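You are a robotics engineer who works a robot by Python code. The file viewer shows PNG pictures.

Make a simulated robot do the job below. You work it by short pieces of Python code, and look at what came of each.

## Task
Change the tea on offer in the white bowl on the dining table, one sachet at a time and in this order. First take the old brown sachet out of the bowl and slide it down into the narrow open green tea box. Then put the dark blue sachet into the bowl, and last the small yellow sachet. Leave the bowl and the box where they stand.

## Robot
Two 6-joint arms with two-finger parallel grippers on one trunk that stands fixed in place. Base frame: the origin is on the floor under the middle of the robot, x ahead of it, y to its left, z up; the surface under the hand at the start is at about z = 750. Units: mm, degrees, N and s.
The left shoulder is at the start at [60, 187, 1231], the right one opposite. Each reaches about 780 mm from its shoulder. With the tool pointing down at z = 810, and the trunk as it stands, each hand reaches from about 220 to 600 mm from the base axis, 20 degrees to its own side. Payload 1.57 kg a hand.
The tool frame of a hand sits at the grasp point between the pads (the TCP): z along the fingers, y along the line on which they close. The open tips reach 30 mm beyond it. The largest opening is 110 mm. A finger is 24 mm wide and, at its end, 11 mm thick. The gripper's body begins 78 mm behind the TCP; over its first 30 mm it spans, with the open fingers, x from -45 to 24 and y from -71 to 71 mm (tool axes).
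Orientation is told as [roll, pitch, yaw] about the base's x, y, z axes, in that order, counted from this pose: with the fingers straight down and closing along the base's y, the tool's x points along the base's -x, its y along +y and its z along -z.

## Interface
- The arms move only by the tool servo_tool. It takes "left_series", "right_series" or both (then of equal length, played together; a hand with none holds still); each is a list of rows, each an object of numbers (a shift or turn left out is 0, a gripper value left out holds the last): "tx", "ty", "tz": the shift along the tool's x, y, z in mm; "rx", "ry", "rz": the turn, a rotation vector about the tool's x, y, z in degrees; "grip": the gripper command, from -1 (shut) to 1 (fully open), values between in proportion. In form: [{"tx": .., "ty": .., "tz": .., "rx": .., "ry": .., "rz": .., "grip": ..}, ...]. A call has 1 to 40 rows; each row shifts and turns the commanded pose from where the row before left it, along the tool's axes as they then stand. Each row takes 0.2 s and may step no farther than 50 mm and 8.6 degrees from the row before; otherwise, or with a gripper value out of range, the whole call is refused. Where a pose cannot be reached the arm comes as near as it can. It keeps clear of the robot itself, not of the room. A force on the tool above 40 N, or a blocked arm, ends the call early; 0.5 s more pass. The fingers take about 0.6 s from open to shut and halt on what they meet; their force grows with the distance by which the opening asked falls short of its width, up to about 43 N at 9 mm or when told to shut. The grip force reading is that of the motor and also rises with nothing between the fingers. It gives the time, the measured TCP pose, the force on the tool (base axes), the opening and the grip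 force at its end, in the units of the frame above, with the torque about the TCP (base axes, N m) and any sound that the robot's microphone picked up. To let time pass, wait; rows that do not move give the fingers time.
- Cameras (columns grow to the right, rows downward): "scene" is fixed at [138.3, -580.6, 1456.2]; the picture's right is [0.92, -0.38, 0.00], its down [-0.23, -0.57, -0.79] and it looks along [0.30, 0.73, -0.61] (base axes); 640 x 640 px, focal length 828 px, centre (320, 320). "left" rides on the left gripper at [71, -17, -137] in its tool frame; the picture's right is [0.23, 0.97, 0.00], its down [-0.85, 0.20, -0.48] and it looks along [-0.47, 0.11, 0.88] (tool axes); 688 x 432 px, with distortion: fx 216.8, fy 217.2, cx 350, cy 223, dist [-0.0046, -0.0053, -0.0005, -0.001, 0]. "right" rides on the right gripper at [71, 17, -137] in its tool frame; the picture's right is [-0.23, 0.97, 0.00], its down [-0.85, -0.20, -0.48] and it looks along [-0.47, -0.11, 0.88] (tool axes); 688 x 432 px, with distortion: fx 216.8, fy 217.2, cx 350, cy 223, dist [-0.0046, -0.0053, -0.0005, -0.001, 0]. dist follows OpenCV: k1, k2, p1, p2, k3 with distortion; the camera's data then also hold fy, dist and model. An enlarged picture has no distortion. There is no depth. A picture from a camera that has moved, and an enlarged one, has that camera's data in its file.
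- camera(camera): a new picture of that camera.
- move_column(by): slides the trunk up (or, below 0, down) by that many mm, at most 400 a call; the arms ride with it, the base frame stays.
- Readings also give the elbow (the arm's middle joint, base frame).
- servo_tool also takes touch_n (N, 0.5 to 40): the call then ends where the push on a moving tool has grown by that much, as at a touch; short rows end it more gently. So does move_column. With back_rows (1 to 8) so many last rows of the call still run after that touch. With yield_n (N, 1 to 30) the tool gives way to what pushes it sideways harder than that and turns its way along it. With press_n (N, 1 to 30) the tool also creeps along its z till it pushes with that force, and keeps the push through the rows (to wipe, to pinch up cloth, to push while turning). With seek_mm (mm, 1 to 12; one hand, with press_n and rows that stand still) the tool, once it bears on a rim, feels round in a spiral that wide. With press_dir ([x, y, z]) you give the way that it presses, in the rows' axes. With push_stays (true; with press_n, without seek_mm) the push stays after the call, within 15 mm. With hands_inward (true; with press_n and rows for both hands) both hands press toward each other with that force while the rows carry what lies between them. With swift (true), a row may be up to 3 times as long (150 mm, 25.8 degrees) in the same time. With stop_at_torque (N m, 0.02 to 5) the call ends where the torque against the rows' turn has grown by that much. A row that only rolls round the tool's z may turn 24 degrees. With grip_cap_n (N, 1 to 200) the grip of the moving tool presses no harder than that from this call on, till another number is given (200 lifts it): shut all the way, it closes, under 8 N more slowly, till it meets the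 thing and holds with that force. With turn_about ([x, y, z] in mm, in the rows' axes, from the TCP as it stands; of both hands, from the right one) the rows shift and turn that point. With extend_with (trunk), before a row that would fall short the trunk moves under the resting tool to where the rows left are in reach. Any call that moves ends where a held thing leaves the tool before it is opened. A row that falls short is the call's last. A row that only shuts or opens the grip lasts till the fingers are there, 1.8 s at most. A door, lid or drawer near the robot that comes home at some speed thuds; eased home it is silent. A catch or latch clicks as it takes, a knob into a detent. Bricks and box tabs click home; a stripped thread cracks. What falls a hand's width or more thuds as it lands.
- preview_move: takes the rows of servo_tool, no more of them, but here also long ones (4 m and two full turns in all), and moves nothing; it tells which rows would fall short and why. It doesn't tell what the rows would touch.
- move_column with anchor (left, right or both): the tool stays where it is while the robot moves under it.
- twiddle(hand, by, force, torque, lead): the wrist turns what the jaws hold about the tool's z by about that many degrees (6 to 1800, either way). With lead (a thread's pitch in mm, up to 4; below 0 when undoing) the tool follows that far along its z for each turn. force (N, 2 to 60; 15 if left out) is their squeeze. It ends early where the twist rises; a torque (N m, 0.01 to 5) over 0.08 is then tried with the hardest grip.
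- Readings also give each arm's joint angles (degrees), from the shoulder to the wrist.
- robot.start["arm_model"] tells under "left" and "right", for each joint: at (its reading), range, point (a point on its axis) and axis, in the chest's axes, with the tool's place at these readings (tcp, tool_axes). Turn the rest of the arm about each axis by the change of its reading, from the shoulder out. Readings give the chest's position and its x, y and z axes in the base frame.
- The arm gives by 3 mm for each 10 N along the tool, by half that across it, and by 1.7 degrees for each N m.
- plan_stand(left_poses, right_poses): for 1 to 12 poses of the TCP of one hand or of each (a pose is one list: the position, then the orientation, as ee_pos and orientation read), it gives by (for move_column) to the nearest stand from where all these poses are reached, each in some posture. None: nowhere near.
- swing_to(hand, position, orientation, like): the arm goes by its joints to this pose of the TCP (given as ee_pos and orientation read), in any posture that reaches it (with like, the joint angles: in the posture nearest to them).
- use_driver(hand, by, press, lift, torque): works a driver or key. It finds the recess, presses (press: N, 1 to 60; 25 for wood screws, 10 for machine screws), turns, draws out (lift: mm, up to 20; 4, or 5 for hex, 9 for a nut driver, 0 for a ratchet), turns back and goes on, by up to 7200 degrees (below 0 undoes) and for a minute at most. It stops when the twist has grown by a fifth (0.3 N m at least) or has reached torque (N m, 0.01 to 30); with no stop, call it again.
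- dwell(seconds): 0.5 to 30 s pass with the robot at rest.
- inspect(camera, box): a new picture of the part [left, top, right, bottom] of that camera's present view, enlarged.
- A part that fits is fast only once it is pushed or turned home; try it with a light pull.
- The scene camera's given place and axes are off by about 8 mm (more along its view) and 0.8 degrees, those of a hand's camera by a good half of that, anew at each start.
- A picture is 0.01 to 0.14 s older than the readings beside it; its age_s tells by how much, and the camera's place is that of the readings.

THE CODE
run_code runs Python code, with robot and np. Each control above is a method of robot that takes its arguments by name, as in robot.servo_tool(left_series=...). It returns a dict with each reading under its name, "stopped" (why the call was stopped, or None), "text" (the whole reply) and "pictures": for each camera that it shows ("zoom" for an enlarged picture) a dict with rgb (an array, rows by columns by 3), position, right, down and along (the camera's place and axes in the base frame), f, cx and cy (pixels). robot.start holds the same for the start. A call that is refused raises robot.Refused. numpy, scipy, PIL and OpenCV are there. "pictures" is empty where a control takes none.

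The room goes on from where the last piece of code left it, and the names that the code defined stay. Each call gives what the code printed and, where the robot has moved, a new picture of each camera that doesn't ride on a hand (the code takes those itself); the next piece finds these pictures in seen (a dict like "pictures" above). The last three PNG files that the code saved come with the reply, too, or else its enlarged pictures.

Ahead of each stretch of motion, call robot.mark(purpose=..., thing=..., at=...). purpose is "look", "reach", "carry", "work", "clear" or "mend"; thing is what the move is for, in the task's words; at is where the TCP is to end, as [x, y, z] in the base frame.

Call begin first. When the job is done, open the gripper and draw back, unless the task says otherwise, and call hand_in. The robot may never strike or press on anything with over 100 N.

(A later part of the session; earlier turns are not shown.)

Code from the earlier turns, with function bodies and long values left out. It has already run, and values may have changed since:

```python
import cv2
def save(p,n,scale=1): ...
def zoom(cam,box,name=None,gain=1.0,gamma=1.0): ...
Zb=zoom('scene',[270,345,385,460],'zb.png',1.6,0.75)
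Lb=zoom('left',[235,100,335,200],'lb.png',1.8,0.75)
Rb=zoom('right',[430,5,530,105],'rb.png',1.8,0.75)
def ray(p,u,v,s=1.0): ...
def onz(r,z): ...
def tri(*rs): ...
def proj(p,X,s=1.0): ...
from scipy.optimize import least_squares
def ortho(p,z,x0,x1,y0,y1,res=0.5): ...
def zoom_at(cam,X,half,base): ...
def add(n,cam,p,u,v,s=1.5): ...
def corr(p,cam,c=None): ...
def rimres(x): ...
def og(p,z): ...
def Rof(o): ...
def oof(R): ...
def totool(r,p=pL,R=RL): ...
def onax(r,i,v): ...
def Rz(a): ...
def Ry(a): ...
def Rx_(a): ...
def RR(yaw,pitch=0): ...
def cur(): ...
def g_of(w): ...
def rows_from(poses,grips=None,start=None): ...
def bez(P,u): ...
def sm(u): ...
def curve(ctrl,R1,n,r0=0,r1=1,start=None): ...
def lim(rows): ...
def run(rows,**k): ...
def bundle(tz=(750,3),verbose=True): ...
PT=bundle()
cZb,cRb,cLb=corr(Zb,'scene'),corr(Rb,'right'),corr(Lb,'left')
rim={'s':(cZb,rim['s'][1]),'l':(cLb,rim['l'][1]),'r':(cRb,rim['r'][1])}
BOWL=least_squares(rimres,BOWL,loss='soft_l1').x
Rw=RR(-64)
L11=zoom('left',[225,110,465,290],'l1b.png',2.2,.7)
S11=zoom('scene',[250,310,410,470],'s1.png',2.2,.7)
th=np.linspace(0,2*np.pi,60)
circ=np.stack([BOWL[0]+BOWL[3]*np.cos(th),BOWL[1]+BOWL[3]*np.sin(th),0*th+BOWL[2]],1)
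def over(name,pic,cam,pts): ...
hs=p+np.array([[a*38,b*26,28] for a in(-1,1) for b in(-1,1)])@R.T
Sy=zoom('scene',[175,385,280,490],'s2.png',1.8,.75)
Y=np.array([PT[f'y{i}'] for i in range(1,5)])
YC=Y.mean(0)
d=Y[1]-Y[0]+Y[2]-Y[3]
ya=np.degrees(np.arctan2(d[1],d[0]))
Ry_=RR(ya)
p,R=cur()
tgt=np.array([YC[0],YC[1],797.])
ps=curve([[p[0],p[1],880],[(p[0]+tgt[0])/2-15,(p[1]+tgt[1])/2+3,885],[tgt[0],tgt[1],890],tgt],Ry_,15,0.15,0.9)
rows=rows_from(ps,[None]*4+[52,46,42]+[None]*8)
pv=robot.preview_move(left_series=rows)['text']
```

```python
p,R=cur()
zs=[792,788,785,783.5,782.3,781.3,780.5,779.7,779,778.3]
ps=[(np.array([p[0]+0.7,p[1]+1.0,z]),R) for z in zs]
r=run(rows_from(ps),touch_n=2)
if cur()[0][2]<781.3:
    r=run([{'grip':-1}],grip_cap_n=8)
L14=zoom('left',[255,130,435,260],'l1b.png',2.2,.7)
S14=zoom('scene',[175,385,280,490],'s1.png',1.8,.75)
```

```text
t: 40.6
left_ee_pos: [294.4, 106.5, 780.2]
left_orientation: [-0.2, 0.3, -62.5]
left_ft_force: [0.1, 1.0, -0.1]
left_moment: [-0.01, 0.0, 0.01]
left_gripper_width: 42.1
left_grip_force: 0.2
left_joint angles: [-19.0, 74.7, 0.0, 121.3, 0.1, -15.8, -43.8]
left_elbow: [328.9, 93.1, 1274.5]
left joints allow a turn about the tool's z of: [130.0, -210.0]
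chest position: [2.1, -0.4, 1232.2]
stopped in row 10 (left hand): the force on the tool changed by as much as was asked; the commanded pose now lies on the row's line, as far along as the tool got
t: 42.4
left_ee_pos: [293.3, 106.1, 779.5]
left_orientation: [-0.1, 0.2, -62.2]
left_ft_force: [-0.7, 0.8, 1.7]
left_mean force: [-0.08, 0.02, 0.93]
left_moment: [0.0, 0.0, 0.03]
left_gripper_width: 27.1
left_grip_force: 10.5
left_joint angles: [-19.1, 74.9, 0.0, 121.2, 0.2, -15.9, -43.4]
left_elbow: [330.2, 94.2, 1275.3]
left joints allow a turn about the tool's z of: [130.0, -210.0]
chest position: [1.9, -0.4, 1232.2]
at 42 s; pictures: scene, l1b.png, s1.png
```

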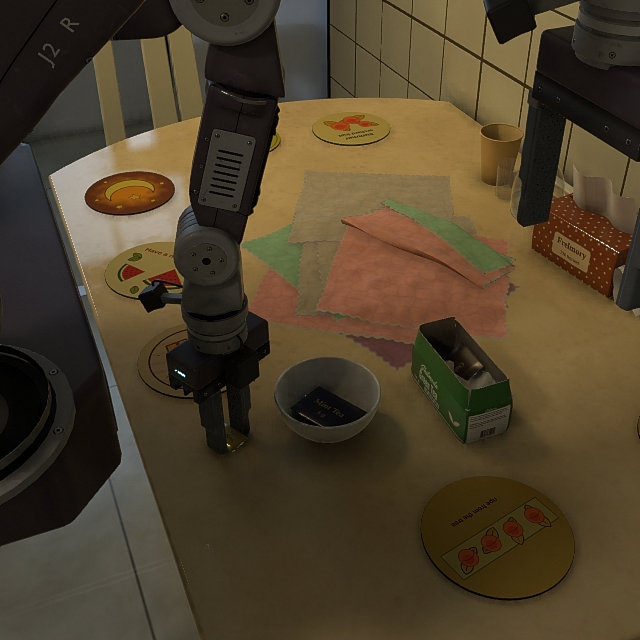

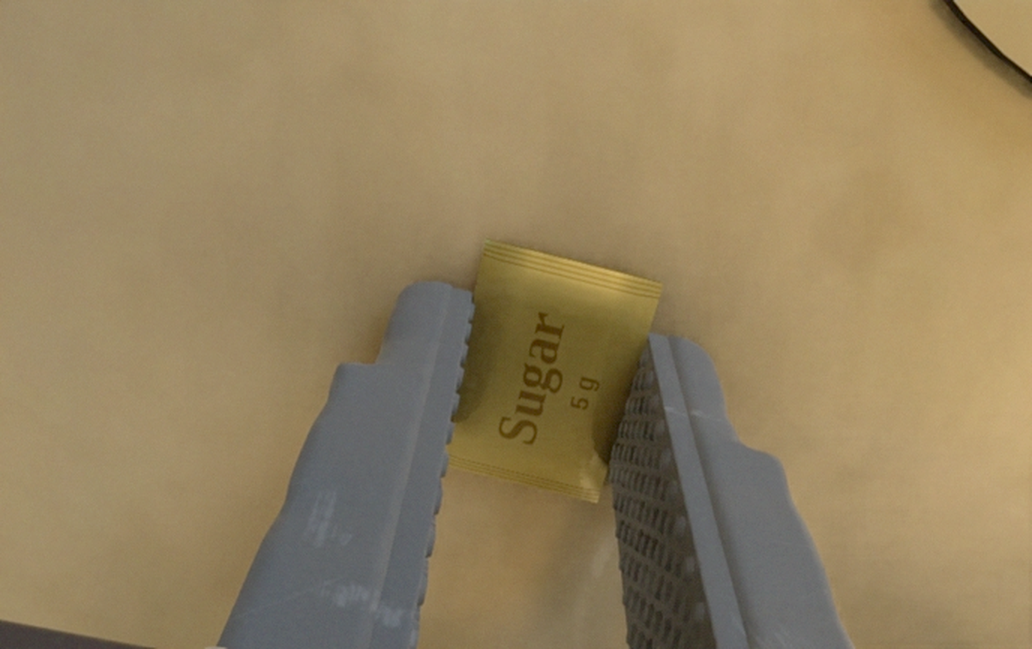

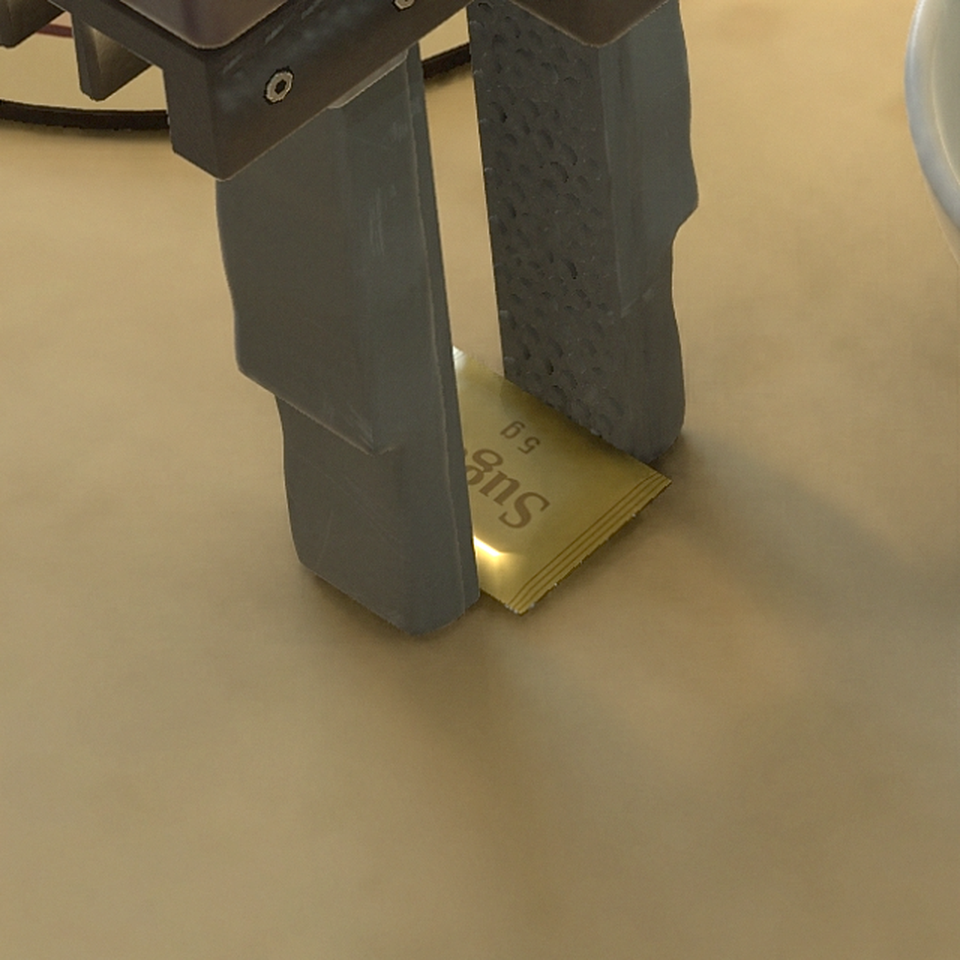

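```python
p,R=cur();tgt=np.array([BOWL[0],BOWL[1],842.])
ps=curve([[p[0],p[1],875],[(p[0]+tgt[0])/2-15,(p[1]+tgt[1])/2+3,885],[tgt[0],tgt[1],885],tgt],Ry_,14,0.15,0.9)
for q,Q in ps: print(q-[0,0,30],round(np.hypot(*(q[:2]-BOWL[:2]))))
robot.mark(purpose='carry',thing='small yellow sachet',at=[float(BOWL[0]),float(BOWL[1]),812.])
r=run(rows_from(ps))
L15=zoom('left',[225,110,465,290],'l1b.png',2.2,.7)
S15=zoom('scene',[250,310,410,470],'s1.png',2.2,.7)
over('l1b.png',L15,'left',circ);over('s1.png',S15,'scene',circ)
```

```text
[293.36 106.09 754.96] 120
[294.09 105.92 769.14] 119
[296.83 105.31 787.93] 116
[302.99 103.93 807.25] 110
[313.48 101.6  823.97] 99
[328.25  98.33 836.19] 84
[346.14  94.39 843.22] 66
[365.02  90.26 845.17] 46
[382.37  86.47 842.7 ] 29
[395.99  83.51 836.82] 15
[404.74  81.62 828.91] 6
[408.94  80.71 820.76] 1
[410.13  80.45 814.45] 0
[410.23  80.43 812.  ] 0
t: 45.5
left_ee_pos: [412.1, 79.8, 842.0]
left_orientation: [0.0, -0.1, -62.7]
left_ft_force: [0.4, 0.2, 0.0]
left_moment: [0.01, 0.02, 0.07]
left_gripper_width: 27.1
left_grip_force: 10.1
left_joint angles: [-17.0, 65.2, 0.0, 101.0, 0.1, 13.7, -45.9]
left_elbow: [321.4, 105.6, 1320.1]
left joints allow a turn about the tool's z of: [120.0, -220.0]
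chest position: [2.4, -0.4, 1232.2]
at 46 s; pictures: scene, l1b.png, s1.png
```

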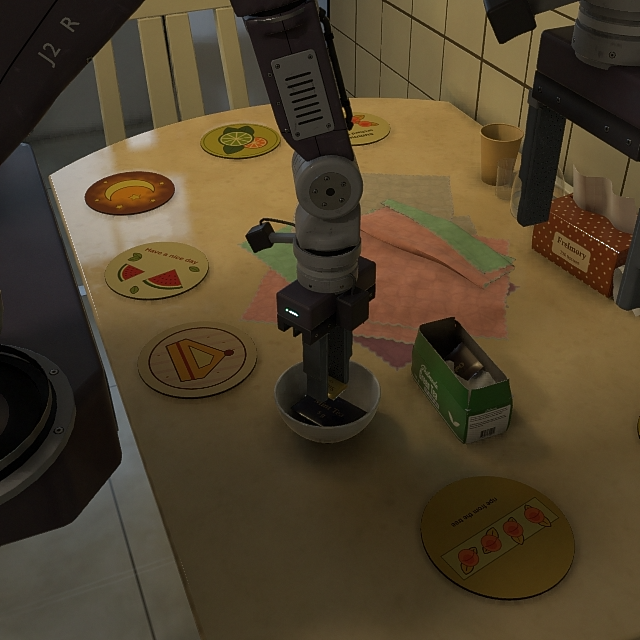

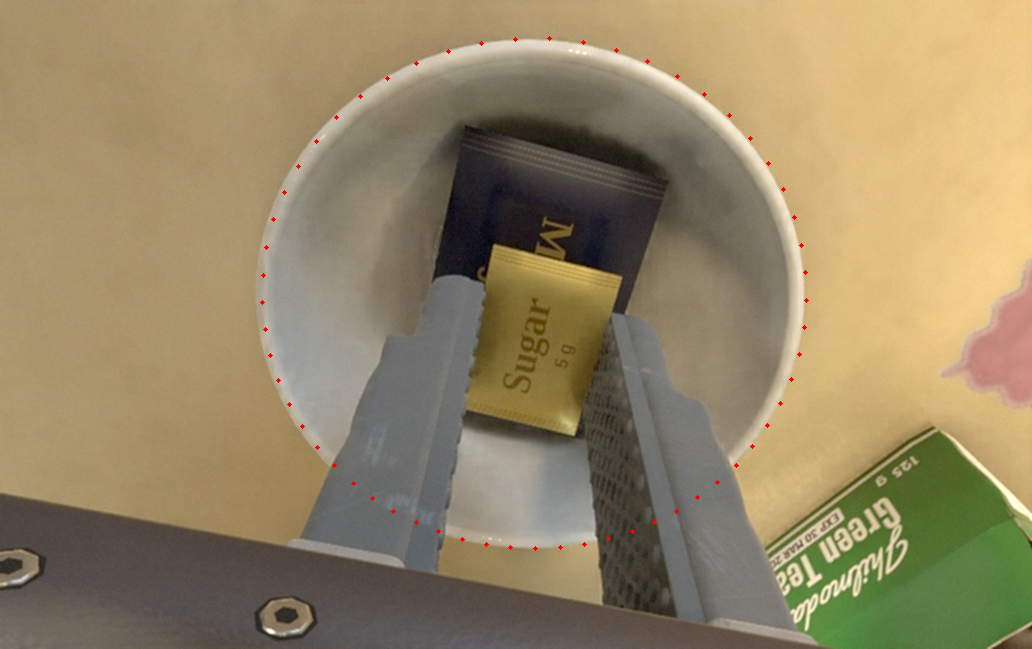

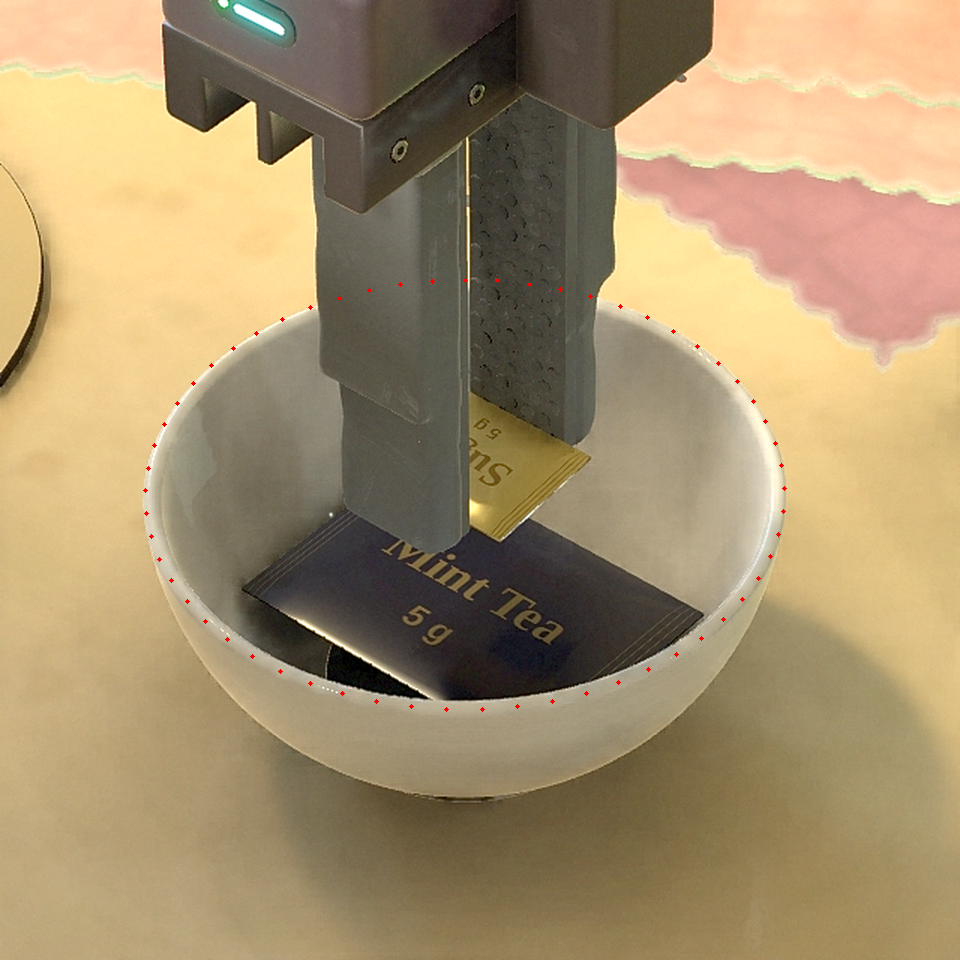

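```python
p,R=cur();tgt=np.array([BOWL[0]+0.5,BOWL[1],812.])
ps=[(p+(tgt-p)*u,R) for u in [.16,.33,.5,.66,.8,.92,1]]
r=run(rows_from(ps),touch_n=2)
p,R=cur()
if p[2]<817:
    up=p+[0,0,150]
    robot.mark(purpose='clear',thing='small yellow sachet',at=[float(v) for v in up])
    ps=curve([up],R,10)
    rows=[{'grip':g_of(38)}]+rows_from(ps,[None]*4+[55,75,95,110,110,110])
    r=run(rows)
Sf=zoom('scene',[260,290,530,470],'s1.png',1.8,.75)
Rf=zoom('right',[400,5,540,185],'r1.png',2.0,.75)
Lf=robot.camera(camera='left')['pictures']['left'];save((np.clip(Lf['rgb']/255*1.8,0,1)**.75*255).astype(np.uint8),'l.png',2)
over('s1.png',Sf,'scene',np.vstack([circ]+[PT[n] for n in PT if n.startswith('x_') and not n.startswith('x_c')]))
```

```text
t: 47.4
left_ee_pos: [409.3, 81.8, 811.6]
left_orientation: [0.0, -0.2, -62.7]
left_ft_force: [0.1, 0.0, 0.3]
left_moment: [0.0, 0.0, 0.04]
left_gripper_width: 27.1
left_grip_force: 10.3
left_joint angles: [-16.9, 70.5, 0.0, 97.9, 0.1, 11.4, -46.0]
left_elbow: [325.7, 105.0, 1295.0]
left joints allow a turn about the tool's z of: [130.0, -220.0]
chest position: [2.4, -0.4, 1232.2]
t: 50.1
left_ee_pos: [410.1, 80.4, 961.5]
left_orientation: [0.1, -0.2, -62.7]
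left_ft_force: [-0.1, 0.5, 0.0]
left_moment: [-0.01, -0.03, 0.02]
left_gripper_width: 110.2
left_grip_force: 0.1
left_joint angles: [-17.0, 43.6, 0.0, 110.0, 0.0, 26.2, -45.7]
left_elbow: [271.5, 120.4, 1416.9]
left joints allow a turn about the tool's z of: [120.0, -220.0]
chest position: [2.1, -0.3, 1232.2]
at 50 s; pictures: scene, r1.png, l.png, s1.png
```

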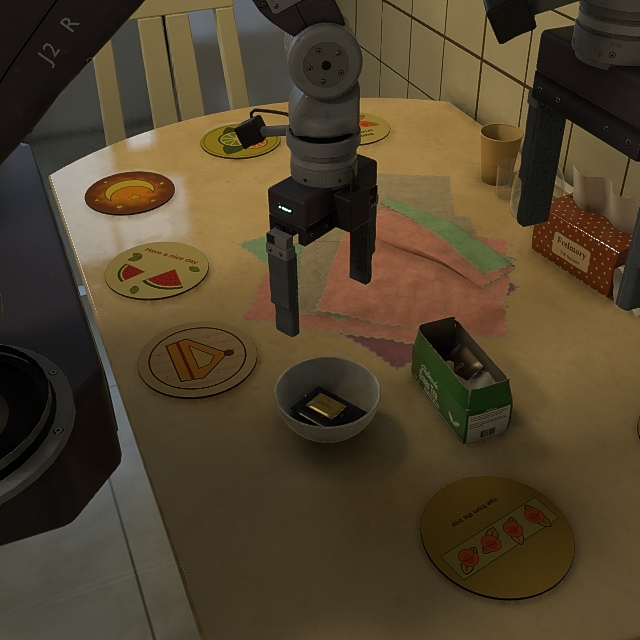

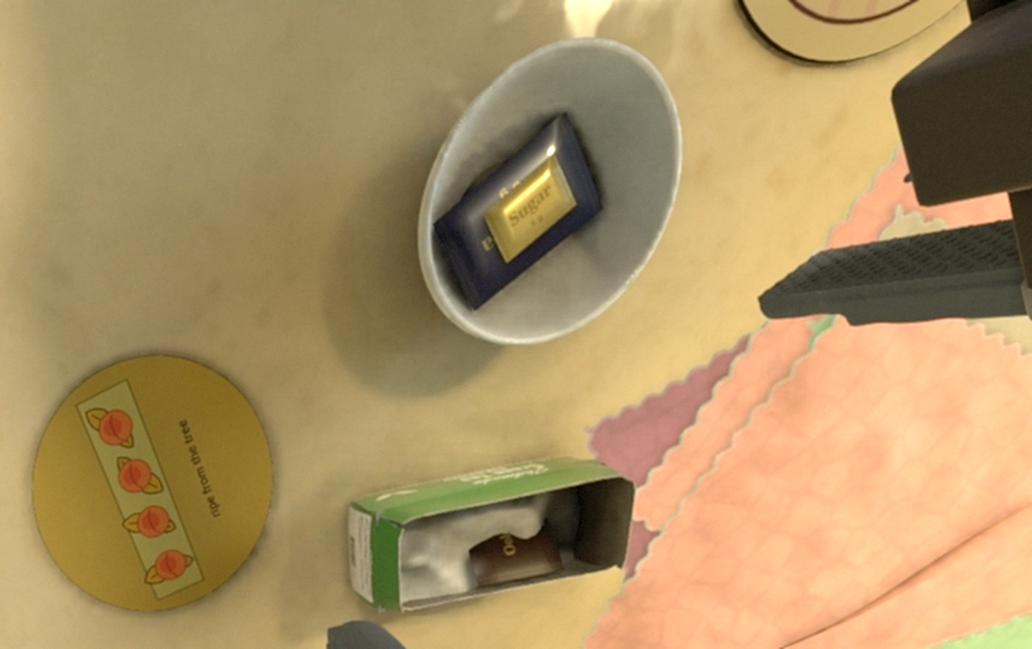

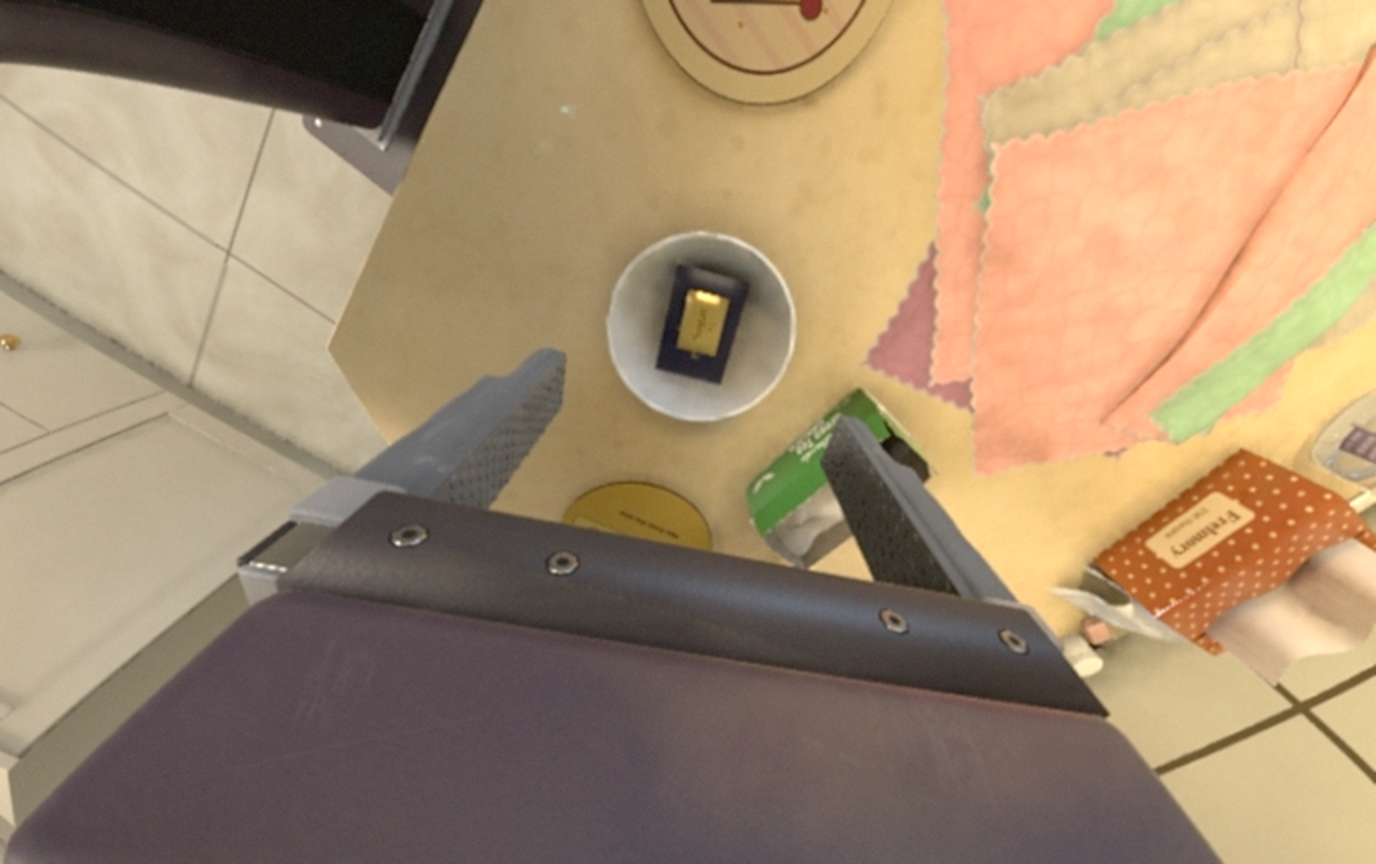

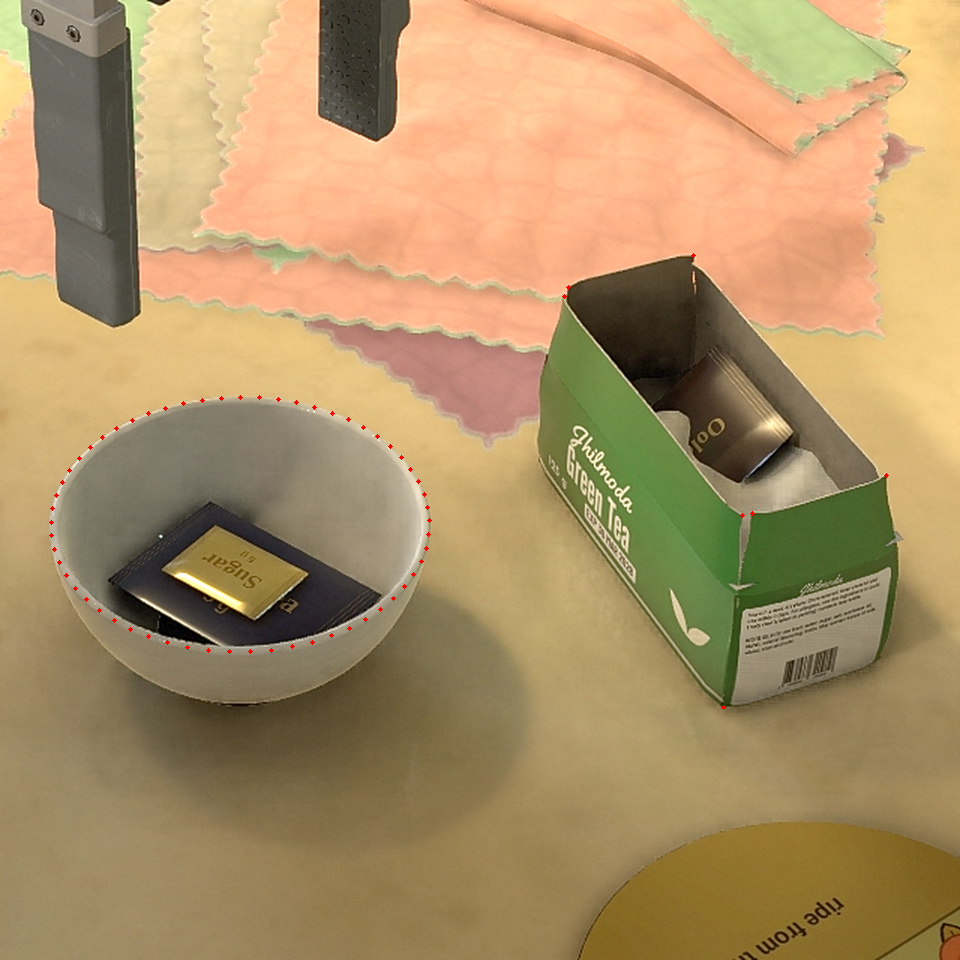

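Request:
hand_in()

```text
Handed in.
```

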